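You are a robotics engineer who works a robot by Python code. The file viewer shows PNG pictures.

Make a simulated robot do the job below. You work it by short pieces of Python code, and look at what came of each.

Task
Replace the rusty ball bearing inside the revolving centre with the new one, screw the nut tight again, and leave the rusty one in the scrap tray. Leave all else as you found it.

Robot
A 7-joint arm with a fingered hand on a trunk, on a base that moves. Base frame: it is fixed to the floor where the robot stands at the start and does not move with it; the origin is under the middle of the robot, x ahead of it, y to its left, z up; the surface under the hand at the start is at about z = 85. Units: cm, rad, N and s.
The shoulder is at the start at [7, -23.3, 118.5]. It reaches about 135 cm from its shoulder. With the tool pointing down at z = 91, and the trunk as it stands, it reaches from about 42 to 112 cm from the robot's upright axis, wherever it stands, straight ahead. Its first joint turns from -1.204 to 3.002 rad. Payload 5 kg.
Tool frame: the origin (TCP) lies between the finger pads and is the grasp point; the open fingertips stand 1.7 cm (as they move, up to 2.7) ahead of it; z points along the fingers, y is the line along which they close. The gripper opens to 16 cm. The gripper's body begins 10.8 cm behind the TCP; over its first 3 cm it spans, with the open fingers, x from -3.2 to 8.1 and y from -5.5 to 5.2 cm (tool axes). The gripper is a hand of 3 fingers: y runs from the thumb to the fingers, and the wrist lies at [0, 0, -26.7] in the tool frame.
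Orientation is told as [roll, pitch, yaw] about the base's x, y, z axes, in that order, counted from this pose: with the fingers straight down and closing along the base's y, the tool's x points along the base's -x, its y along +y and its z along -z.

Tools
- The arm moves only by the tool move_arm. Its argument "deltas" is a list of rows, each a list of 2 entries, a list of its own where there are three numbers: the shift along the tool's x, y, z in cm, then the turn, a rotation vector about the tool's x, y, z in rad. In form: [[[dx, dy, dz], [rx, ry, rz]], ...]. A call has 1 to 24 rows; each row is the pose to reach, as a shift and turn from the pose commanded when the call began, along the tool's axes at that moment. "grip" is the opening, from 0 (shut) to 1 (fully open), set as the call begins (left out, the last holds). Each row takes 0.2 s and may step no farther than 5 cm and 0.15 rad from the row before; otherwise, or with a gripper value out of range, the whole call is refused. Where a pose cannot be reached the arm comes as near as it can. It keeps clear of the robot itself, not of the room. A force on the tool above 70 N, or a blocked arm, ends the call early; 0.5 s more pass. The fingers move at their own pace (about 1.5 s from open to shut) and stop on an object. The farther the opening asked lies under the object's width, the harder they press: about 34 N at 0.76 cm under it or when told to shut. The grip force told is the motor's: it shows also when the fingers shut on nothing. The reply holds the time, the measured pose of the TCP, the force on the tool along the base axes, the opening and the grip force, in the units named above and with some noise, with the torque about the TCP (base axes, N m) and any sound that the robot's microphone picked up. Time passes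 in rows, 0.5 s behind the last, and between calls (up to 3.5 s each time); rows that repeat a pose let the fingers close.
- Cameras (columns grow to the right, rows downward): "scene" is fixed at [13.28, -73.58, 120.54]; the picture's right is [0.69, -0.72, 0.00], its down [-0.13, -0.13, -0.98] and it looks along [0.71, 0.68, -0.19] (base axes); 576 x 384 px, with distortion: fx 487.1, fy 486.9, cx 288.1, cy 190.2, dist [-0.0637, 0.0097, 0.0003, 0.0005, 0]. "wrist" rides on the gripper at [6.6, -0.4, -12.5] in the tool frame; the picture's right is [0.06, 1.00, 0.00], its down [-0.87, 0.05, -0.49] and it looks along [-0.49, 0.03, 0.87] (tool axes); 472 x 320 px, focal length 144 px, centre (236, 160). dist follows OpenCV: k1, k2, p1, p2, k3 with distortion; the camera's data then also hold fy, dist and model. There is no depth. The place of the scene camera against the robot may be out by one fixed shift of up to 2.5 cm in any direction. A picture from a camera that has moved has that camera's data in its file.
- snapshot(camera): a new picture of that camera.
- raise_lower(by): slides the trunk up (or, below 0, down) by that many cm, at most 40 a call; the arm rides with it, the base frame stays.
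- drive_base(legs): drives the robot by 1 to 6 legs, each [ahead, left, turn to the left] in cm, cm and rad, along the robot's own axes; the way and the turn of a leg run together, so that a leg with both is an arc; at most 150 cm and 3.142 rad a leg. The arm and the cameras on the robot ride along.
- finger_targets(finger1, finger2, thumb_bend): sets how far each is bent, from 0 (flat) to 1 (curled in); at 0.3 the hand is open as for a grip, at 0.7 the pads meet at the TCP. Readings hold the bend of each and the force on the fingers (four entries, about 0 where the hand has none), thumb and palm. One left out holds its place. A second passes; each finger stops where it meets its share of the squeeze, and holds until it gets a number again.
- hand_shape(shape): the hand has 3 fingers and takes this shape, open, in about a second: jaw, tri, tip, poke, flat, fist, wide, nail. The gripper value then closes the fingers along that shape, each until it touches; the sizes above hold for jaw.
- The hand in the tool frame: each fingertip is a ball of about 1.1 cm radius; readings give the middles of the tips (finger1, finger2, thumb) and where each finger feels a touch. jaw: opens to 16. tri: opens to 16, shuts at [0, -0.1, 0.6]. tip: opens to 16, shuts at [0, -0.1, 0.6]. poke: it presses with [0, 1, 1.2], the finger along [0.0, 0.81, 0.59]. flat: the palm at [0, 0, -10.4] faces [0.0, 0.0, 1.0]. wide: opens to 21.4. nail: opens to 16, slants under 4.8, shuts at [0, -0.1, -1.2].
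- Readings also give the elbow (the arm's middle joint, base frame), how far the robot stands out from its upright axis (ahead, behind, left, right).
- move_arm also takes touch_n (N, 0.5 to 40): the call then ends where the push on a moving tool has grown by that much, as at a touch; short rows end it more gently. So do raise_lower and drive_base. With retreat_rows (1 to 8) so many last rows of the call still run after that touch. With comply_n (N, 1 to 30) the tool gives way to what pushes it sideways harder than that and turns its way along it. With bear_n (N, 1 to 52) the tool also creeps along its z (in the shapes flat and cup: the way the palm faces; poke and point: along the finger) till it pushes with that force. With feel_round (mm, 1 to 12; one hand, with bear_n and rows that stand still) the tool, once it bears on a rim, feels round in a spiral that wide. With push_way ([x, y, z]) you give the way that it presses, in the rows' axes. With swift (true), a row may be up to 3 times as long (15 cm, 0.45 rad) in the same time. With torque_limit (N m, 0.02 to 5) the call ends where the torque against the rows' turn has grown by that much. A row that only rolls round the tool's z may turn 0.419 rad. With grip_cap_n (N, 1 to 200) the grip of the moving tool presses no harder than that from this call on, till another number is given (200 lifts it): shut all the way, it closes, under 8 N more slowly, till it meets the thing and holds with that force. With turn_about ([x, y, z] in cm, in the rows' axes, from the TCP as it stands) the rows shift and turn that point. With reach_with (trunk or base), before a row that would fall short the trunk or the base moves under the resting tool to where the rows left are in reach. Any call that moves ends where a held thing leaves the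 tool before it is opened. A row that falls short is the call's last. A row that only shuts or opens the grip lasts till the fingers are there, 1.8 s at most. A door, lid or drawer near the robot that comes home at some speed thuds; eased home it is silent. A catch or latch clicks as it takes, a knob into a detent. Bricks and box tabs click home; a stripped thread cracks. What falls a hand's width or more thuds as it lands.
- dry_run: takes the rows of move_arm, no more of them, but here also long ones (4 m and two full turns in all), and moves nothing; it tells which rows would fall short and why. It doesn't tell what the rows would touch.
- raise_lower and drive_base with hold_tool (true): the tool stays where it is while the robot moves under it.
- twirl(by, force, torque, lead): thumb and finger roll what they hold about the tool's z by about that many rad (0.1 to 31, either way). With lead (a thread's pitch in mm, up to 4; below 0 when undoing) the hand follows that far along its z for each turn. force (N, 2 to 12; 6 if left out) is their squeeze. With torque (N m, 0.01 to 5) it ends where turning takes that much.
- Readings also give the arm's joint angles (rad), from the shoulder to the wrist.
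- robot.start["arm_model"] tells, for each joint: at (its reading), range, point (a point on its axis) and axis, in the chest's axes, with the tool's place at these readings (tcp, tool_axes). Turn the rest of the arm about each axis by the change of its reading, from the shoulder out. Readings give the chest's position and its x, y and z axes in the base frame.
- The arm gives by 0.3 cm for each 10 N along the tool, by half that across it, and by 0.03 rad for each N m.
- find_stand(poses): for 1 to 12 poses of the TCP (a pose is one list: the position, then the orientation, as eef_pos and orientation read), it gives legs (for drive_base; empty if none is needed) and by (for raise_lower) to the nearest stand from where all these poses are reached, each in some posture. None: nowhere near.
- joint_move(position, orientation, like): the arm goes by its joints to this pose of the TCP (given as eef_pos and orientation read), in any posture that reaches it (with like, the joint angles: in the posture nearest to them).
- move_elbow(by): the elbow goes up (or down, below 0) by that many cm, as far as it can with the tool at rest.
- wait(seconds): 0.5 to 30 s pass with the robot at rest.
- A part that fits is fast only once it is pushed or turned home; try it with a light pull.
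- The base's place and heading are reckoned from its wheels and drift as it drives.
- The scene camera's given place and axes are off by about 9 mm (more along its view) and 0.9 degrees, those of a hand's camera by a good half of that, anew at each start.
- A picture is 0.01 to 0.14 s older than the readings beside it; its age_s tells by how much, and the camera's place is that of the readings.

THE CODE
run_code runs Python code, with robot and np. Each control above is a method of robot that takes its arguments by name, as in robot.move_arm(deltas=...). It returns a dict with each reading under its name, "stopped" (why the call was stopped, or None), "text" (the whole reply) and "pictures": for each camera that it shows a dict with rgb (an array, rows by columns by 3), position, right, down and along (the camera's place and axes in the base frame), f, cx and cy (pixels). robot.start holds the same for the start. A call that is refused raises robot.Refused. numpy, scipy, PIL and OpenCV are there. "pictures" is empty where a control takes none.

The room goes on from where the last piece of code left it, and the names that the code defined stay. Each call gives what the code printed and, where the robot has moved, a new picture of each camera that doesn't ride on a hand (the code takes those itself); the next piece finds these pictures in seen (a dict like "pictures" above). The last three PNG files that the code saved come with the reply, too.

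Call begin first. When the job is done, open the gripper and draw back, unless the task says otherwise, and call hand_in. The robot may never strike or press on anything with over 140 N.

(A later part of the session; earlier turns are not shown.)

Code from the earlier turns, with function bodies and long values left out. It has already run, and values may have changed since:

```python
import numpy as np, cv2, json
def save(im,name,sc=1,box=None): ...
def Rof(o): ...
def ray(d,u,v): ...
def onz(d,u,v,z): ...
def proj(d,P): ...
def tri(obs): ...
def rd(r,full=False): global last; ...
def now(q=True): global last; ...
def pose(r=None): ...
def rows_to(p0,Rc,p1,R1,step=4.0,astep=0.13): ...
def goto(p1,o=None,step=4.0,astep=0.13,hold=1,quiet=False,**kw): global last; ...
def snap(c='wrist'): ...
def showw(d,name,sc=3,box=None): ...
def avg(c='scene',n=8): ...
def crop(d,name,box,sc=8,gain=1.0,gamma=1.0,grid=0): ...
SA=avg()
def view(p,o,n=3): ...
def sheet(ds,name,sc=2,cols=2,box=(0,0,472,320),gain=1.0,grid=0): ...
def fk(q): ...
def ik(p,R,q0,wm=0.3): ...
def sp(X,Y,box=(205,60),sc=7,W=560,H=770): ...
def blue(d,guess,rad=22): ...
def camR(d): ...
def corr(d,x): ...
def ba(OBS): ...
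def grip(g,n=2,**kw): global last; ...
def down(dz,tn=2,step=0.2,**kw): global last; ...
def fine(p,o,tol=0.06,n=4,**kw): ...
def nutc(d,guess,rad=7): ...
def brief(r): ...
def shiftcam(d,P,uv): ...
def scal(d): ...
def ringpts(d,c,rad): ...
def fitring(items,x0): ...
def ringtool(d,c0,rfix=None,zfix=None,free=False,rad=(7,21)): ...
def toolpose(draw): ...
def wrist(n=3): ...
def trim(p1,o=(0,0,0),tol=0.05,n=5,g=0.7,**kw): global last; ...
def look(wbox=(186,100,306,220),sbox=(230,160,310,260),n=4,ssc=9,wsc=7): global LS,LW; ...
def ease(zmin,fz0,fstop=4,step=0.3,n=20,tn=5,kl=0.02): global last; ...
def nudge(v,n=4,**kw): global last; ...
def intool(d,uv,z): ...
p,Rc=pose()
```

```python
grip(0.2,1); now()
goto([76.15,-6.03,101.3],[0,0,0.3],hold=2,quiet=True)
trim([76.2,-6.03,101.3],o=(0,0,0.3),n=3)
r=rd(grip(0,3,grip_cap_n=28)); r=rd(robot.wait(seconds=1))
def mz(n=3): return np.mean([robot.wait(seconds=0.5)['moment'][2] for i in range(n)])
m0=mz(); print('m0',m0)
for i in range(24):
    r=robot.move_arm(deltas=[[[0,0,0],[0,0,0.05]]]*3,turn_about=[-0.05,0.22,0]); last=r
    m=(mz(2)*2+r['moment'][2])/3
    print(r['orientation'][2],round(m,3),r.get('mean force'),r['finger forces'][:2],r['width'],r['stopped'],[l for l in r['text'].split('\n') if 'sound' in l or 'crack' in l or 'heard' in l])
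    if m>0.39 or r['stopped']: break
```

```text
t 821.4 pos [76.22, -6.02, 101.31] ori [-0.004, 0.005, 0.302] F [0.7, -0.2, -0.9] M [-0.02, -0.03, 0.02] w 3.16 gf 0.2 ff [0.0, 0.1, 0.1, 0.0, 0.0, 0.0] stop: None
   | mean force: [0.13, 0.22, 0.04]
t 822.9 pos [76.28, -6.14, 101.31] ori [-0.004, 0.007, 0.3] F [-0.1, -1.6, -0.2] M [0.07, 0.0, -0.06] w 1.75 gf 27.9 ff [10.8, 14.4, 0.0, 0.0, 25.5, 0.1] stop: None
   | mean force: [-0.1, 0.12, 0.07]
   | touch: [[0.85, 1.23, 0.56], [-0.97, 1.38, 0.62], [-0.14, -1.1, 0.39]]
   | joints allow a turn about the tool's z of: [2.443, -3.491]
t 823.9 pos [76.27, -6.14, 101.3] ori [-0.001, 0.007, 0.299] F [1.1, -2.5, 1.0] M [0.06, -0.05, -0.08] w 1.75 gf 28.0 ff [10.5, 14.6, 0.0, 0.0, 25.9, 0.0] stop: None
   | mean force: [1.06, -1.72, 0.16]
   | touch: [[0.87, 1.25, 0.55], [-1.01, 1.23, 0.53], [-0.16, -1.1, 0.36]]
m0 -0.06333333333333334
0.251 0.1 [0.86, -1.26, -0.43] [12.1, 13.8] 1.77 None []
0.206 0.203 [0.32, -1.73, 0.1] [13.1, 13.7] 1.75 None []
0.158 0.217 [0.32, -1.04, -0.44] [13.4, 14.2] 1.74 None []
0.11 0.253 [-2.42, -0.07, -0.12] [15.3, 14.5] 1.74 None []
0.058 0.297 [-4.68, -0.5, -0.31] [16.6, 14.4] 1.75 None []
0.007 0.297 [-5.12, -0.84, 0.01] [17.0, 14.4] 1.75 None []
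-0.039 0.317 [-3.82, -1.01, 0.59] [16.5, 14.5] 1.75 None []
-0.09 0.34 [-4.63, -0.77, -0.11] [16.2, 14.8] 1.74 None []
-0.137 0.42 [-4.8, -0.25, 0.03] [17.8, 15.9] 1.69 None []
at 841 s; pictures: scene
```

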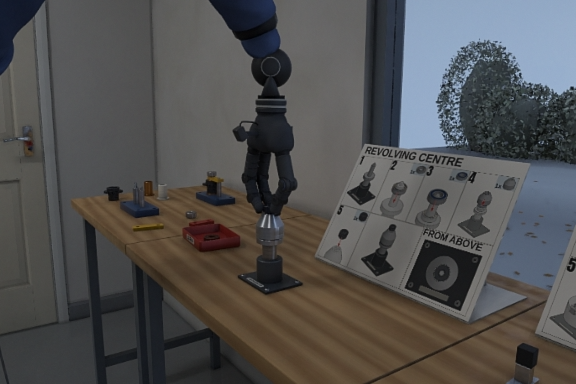

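```python
print(mz(4))
r=robot.move_arm(deltas=[[[0,0,0],[0,0,0.04]]]*3,turn_about=[-0.05,0.22,0],torque_limit=0.1); rd(r); print(mz(4))
r=rd(grip(0.25,4)); now()
p,Rc=pose(); goto(p+[0,0,6],step=1,quiet=True)
goto([76.3,-6,108],[0,0,0],hold=2,quiet=True); now()
look(wbox=(186,80,306,200),n=8)
sheet([SA,LS],'b.png',12,2,box=(235,198,305,298),gain=1.8,grid=5)
```

```text
0.405
t 843.4 pos [75.89, -6.08, 101.3] ori [-0.002, 0.003, -0.174] F [-5.3, -1.2, 0.0] M [0.03, 0.01, 0.46] w 1.69 gf 28.2 ff [18.7, 16.4, 0.1, 0.0, 26.9, 0.0] stop: None
   | mean force: [-5.09, -0.07, -0.3]
   | touch: [[0.9, 1.02, 0.45], [-1.1, 1.3, 0.73], [-0.02, -1.07, 0.37]]
   | joints allow a turn about the tool's z of: [2.094, -4.014]
0.45999999999999996
t 847.6 pos [76.09, -5.99, 101.19] ori [-0.001, 0.004, -0.174] F [-0.5, 0.3, 0.6] M [0.03, -0.01, 0.02] w 4.14 gf 0.1 ff [0.1, 0.0, 0.0, 0.0, 0.1, 0.0] stop: None
   | mean force: [-0.38, -0.27, -0.15]
   | joints allow a turn about the tool's z of: [2.094, -4.014]
at 851 s; pictures: scene, a.png, b.png
```

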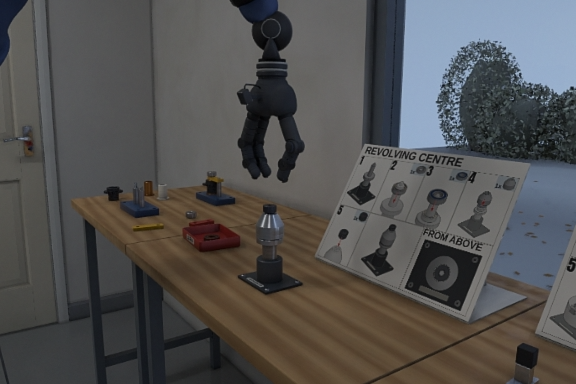

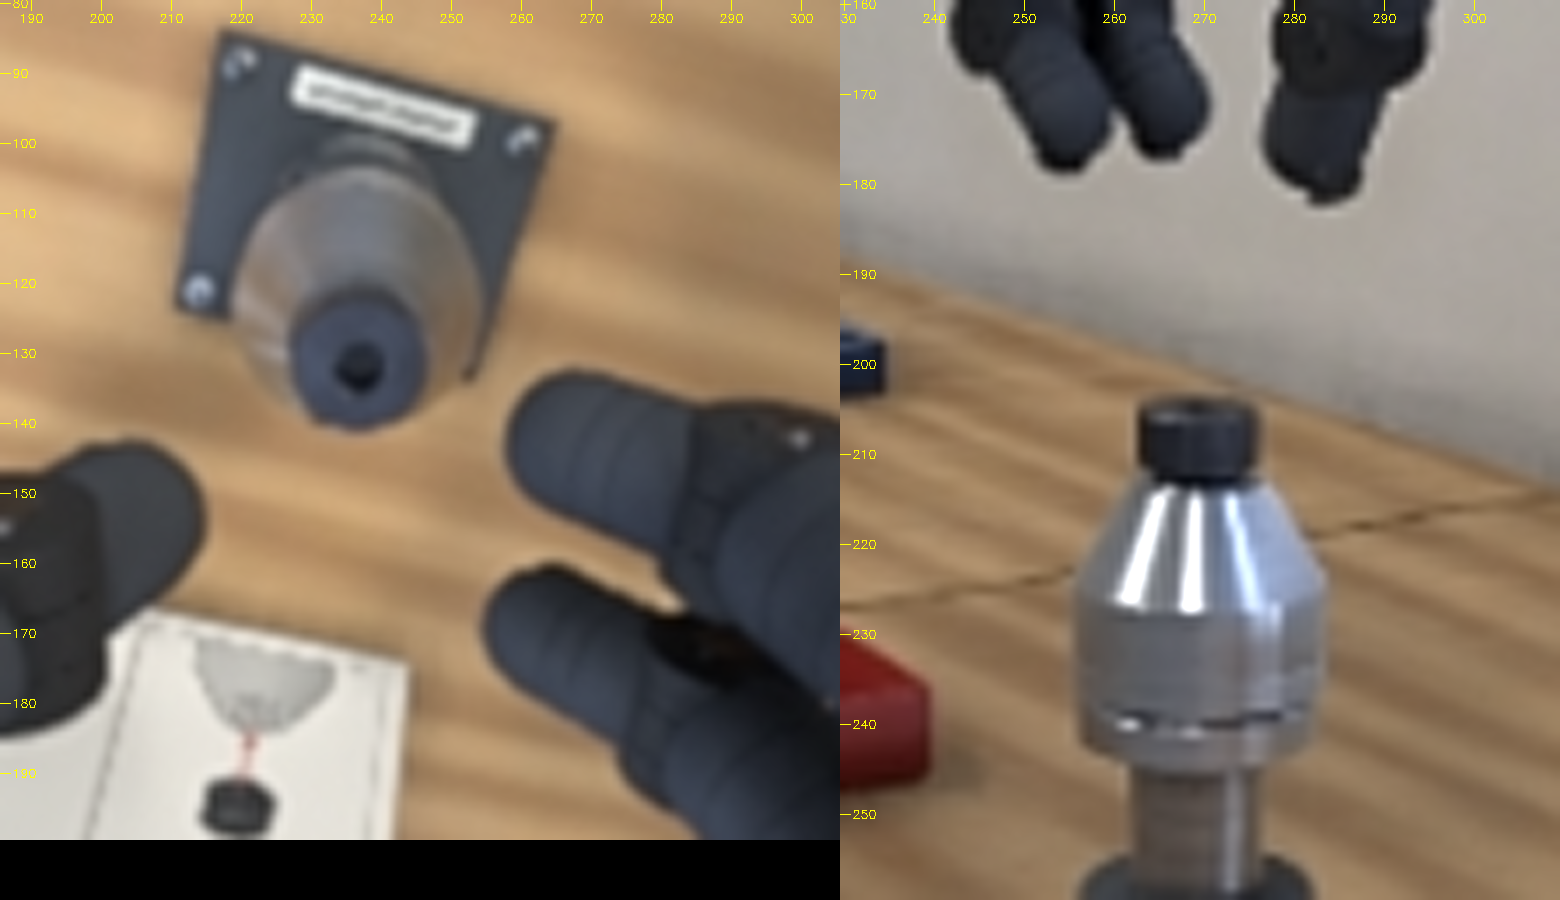

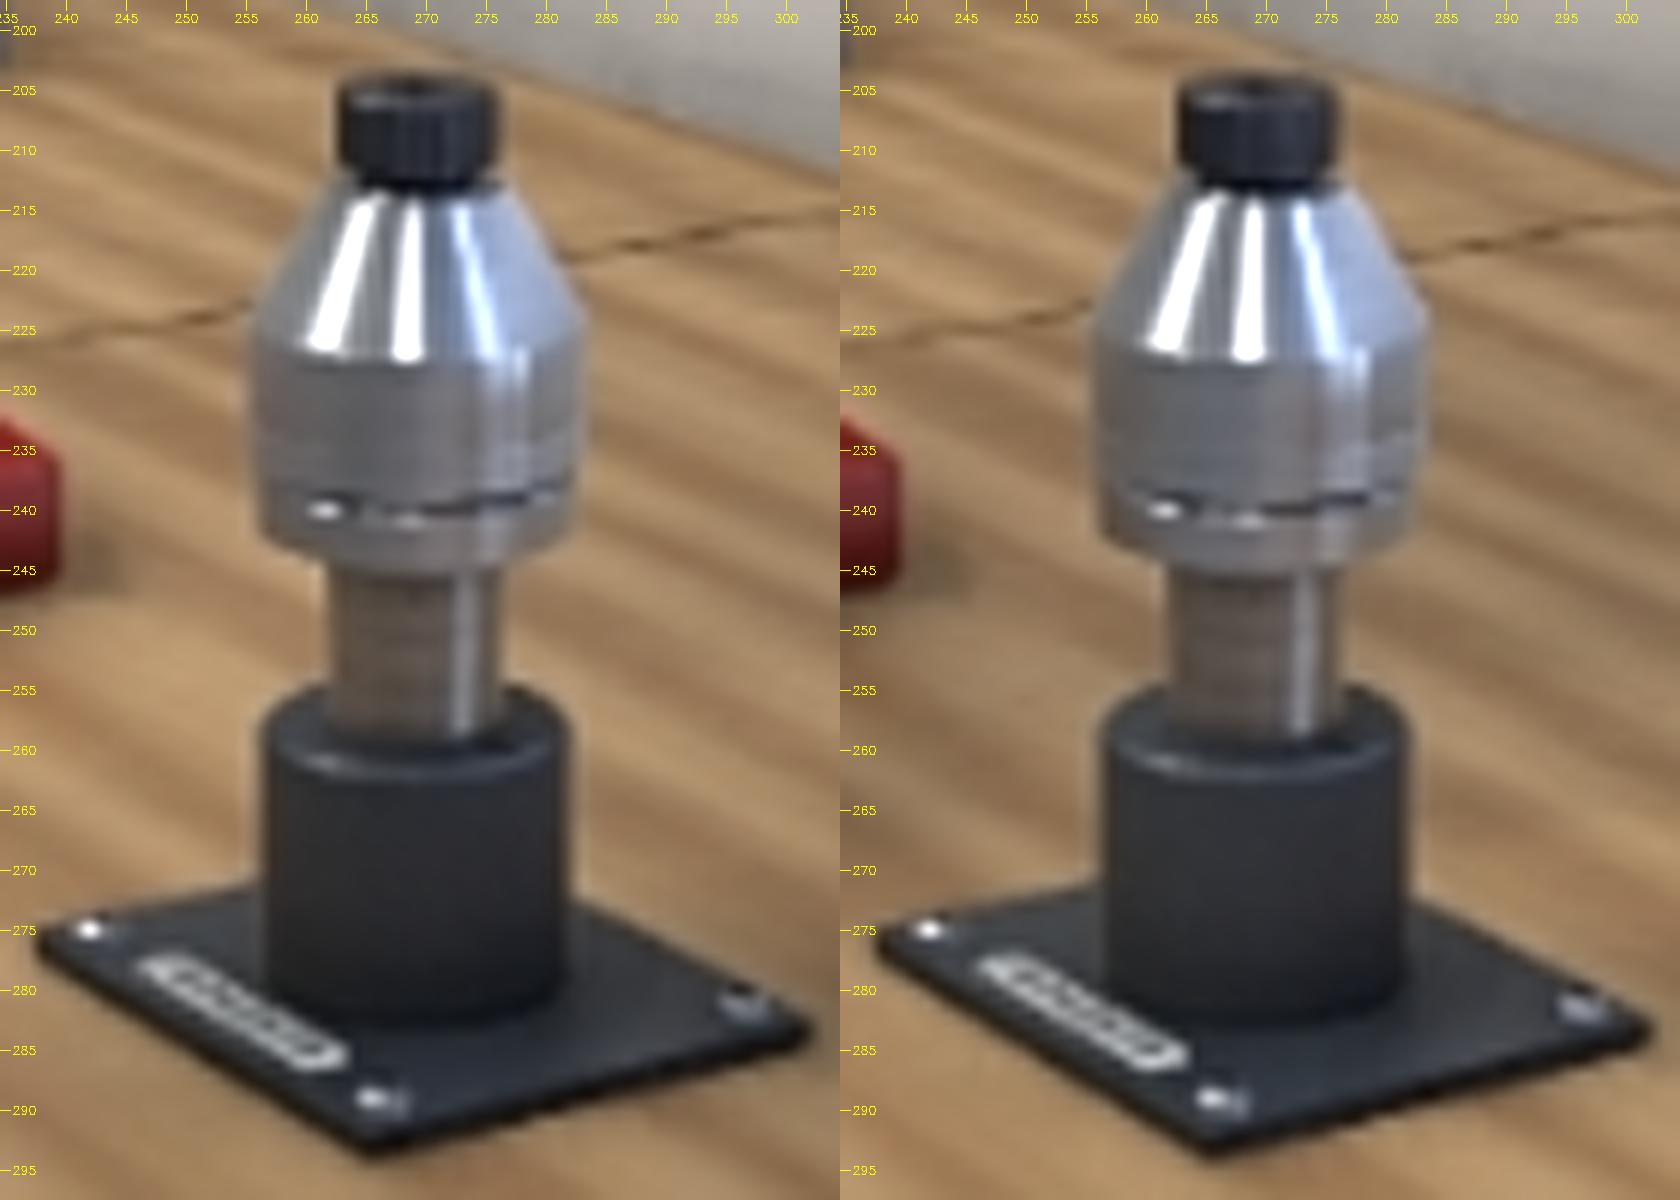

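```python
goto([72,-6,118],[0,0,0],quiet=True)
robot.hand_shape(shape='jaw'); grip(1.0,1); now()
goto([66,-6,122],[0,0,0],hold=2); r=rd(robot.wait(seconds=2))
SE=avg('scene',6)
sheet([SA,SE],'a.png',3,1,box=(60,130,576,384),gain=1.5)
showw(snap(),'b.png',3)
```

```text
t 855.5 pos [66.07, -6.08, 122.01] ori [0.001, 0.003, -0.004] F [0.0, 0.4, 0.7] M [-0.03, -0.02, 0.02] w 15.97 gf 0.0 ff [0.1, 0.0, 0.0, 0.0, 0.0, 0.0] stop: None
   | mean force: [-0.54, -0.48, -0.15]
   | joints allow a turn about the tool's z of: [2.269, -3.665]
t 857.5 pos [66.1, -5.95, 121.96] ori [0.001, 0.003, -0.004] F [-0.6, -0.5, 0.5] M [0.0, -0.03, -0.01] w 15.97 gf 0.1 ff [0.1, 0.0, 0.1, 0.1, 0.0, 0.1] stop: None
   | mean force: [0.01, 0.1, 0.07]
at 857 s; pictures: scene, a.png, b.png
```

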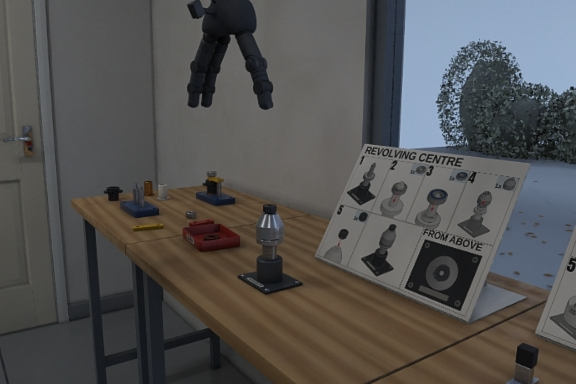

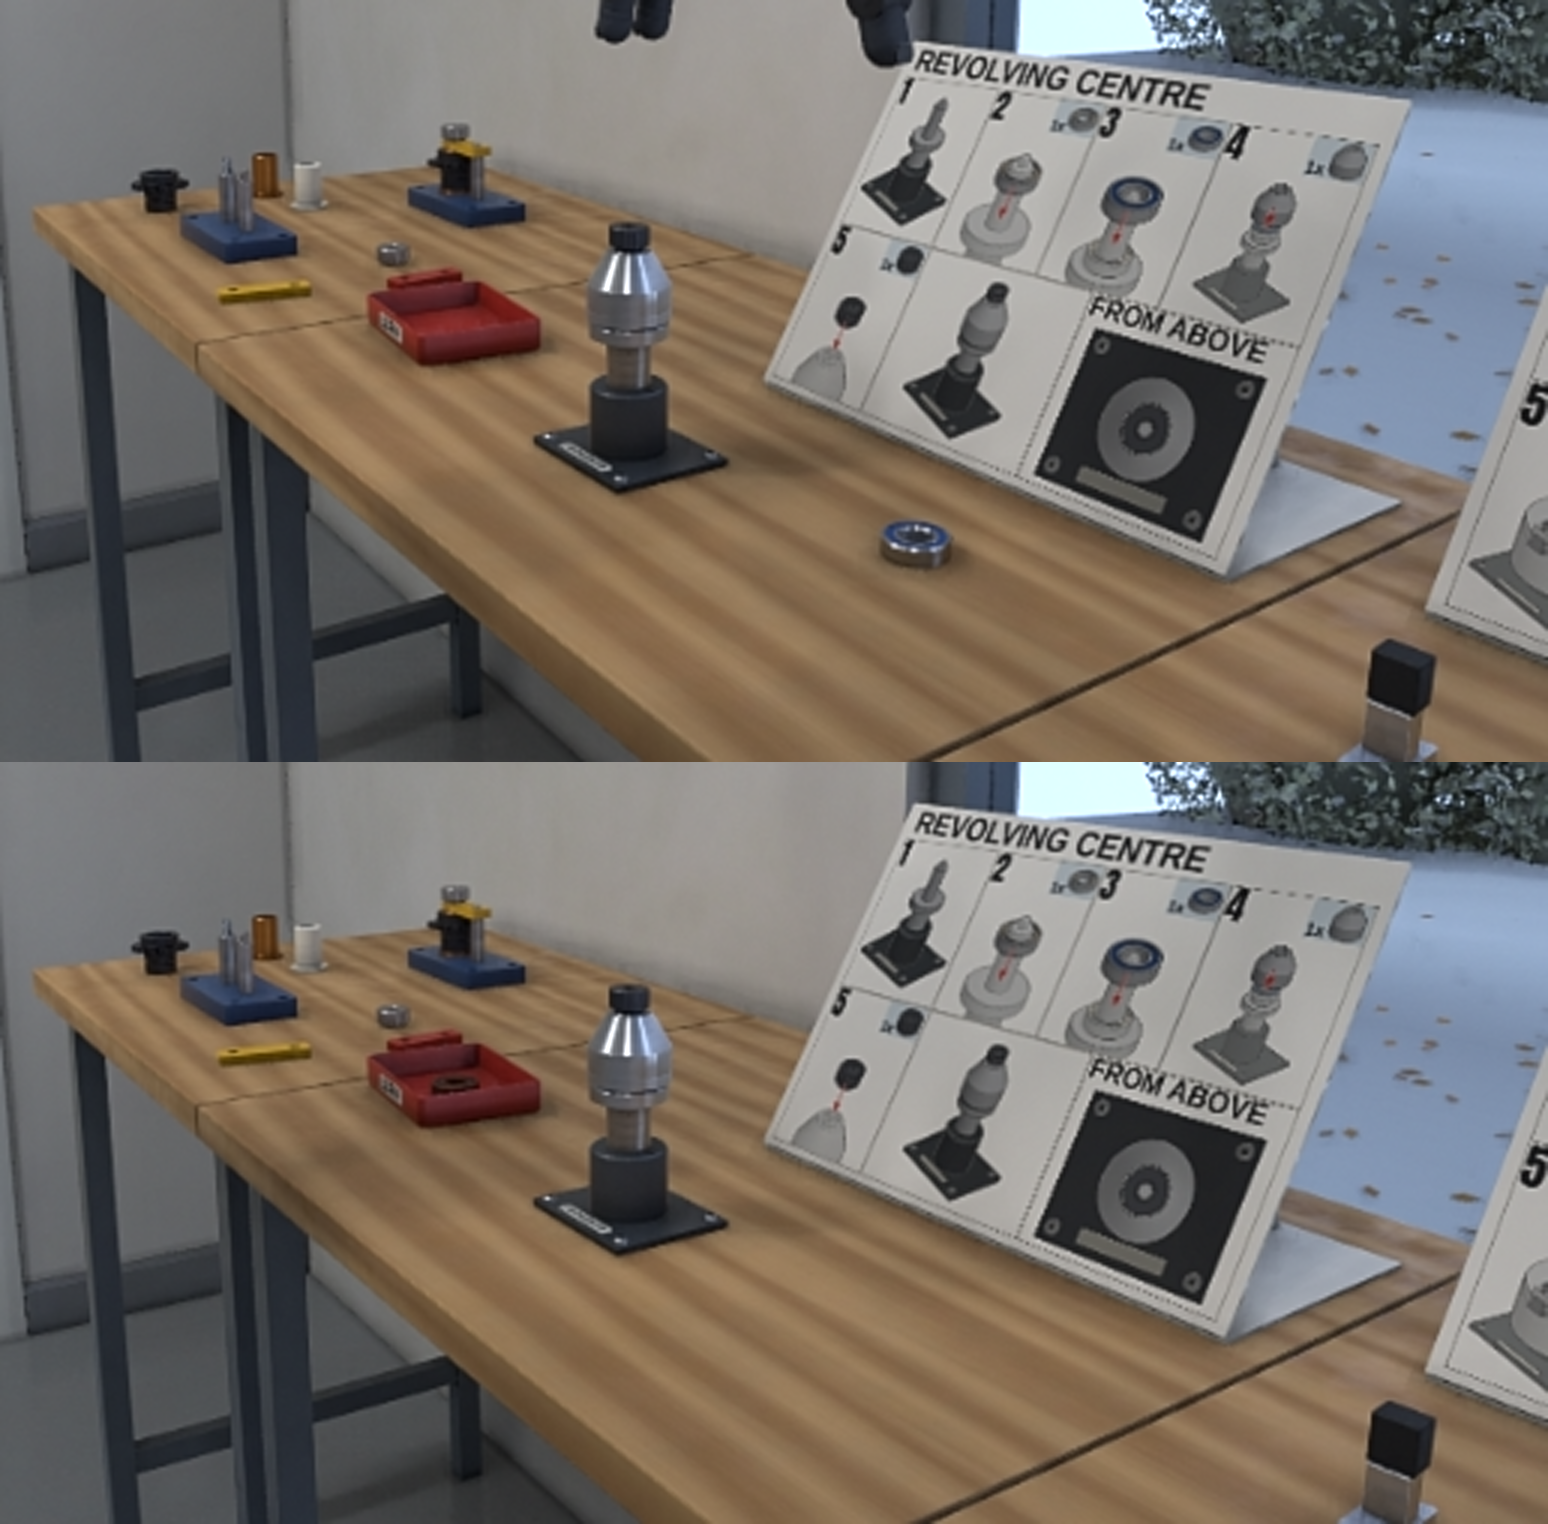

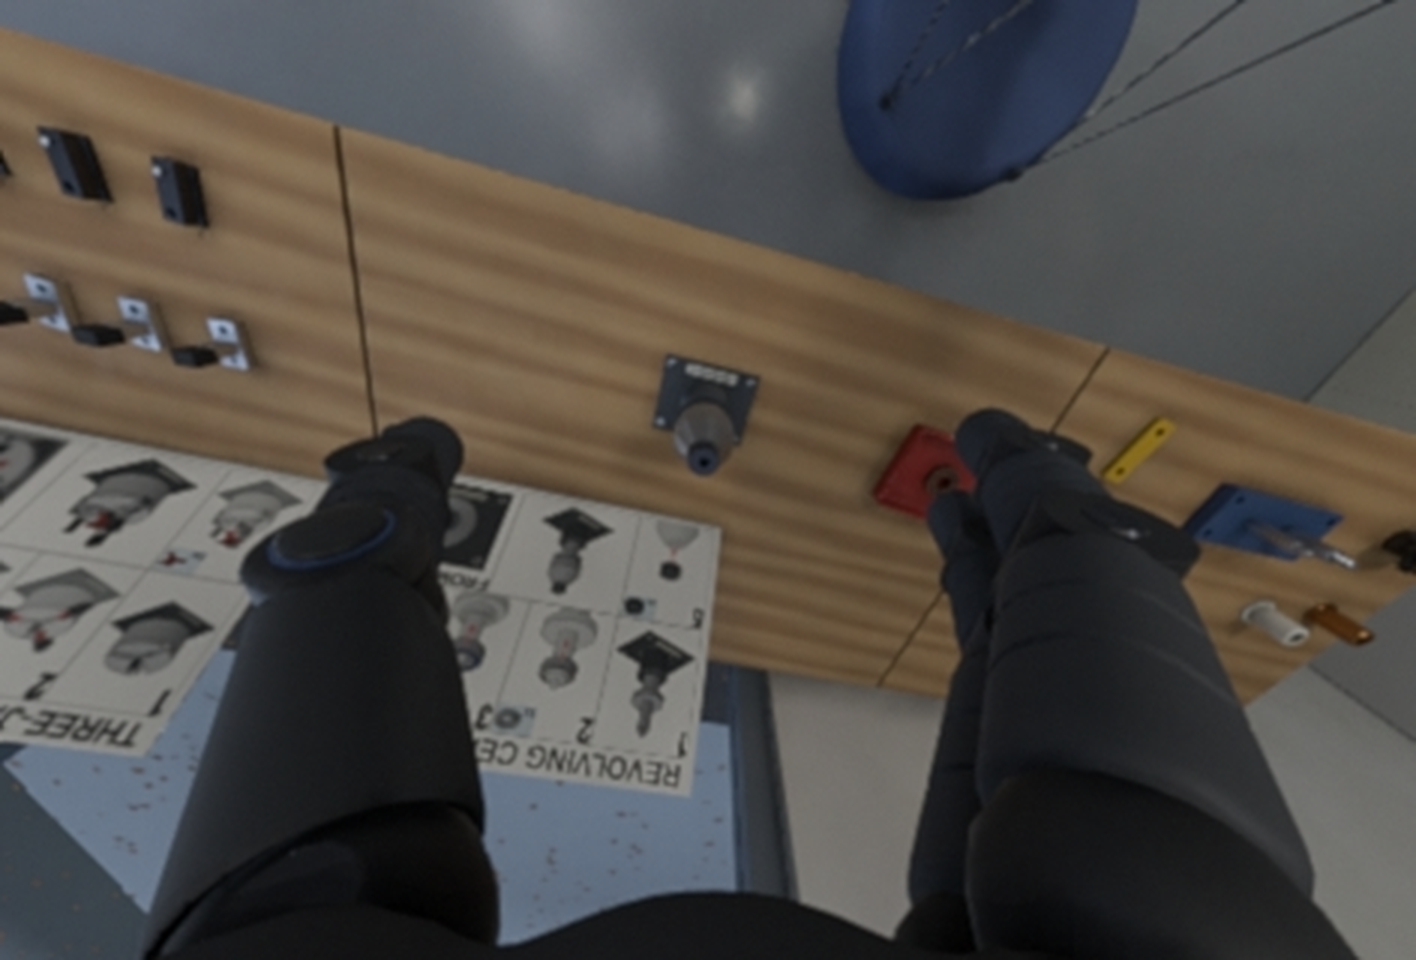

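Request:
hand_in()

```text
Handed in.
```

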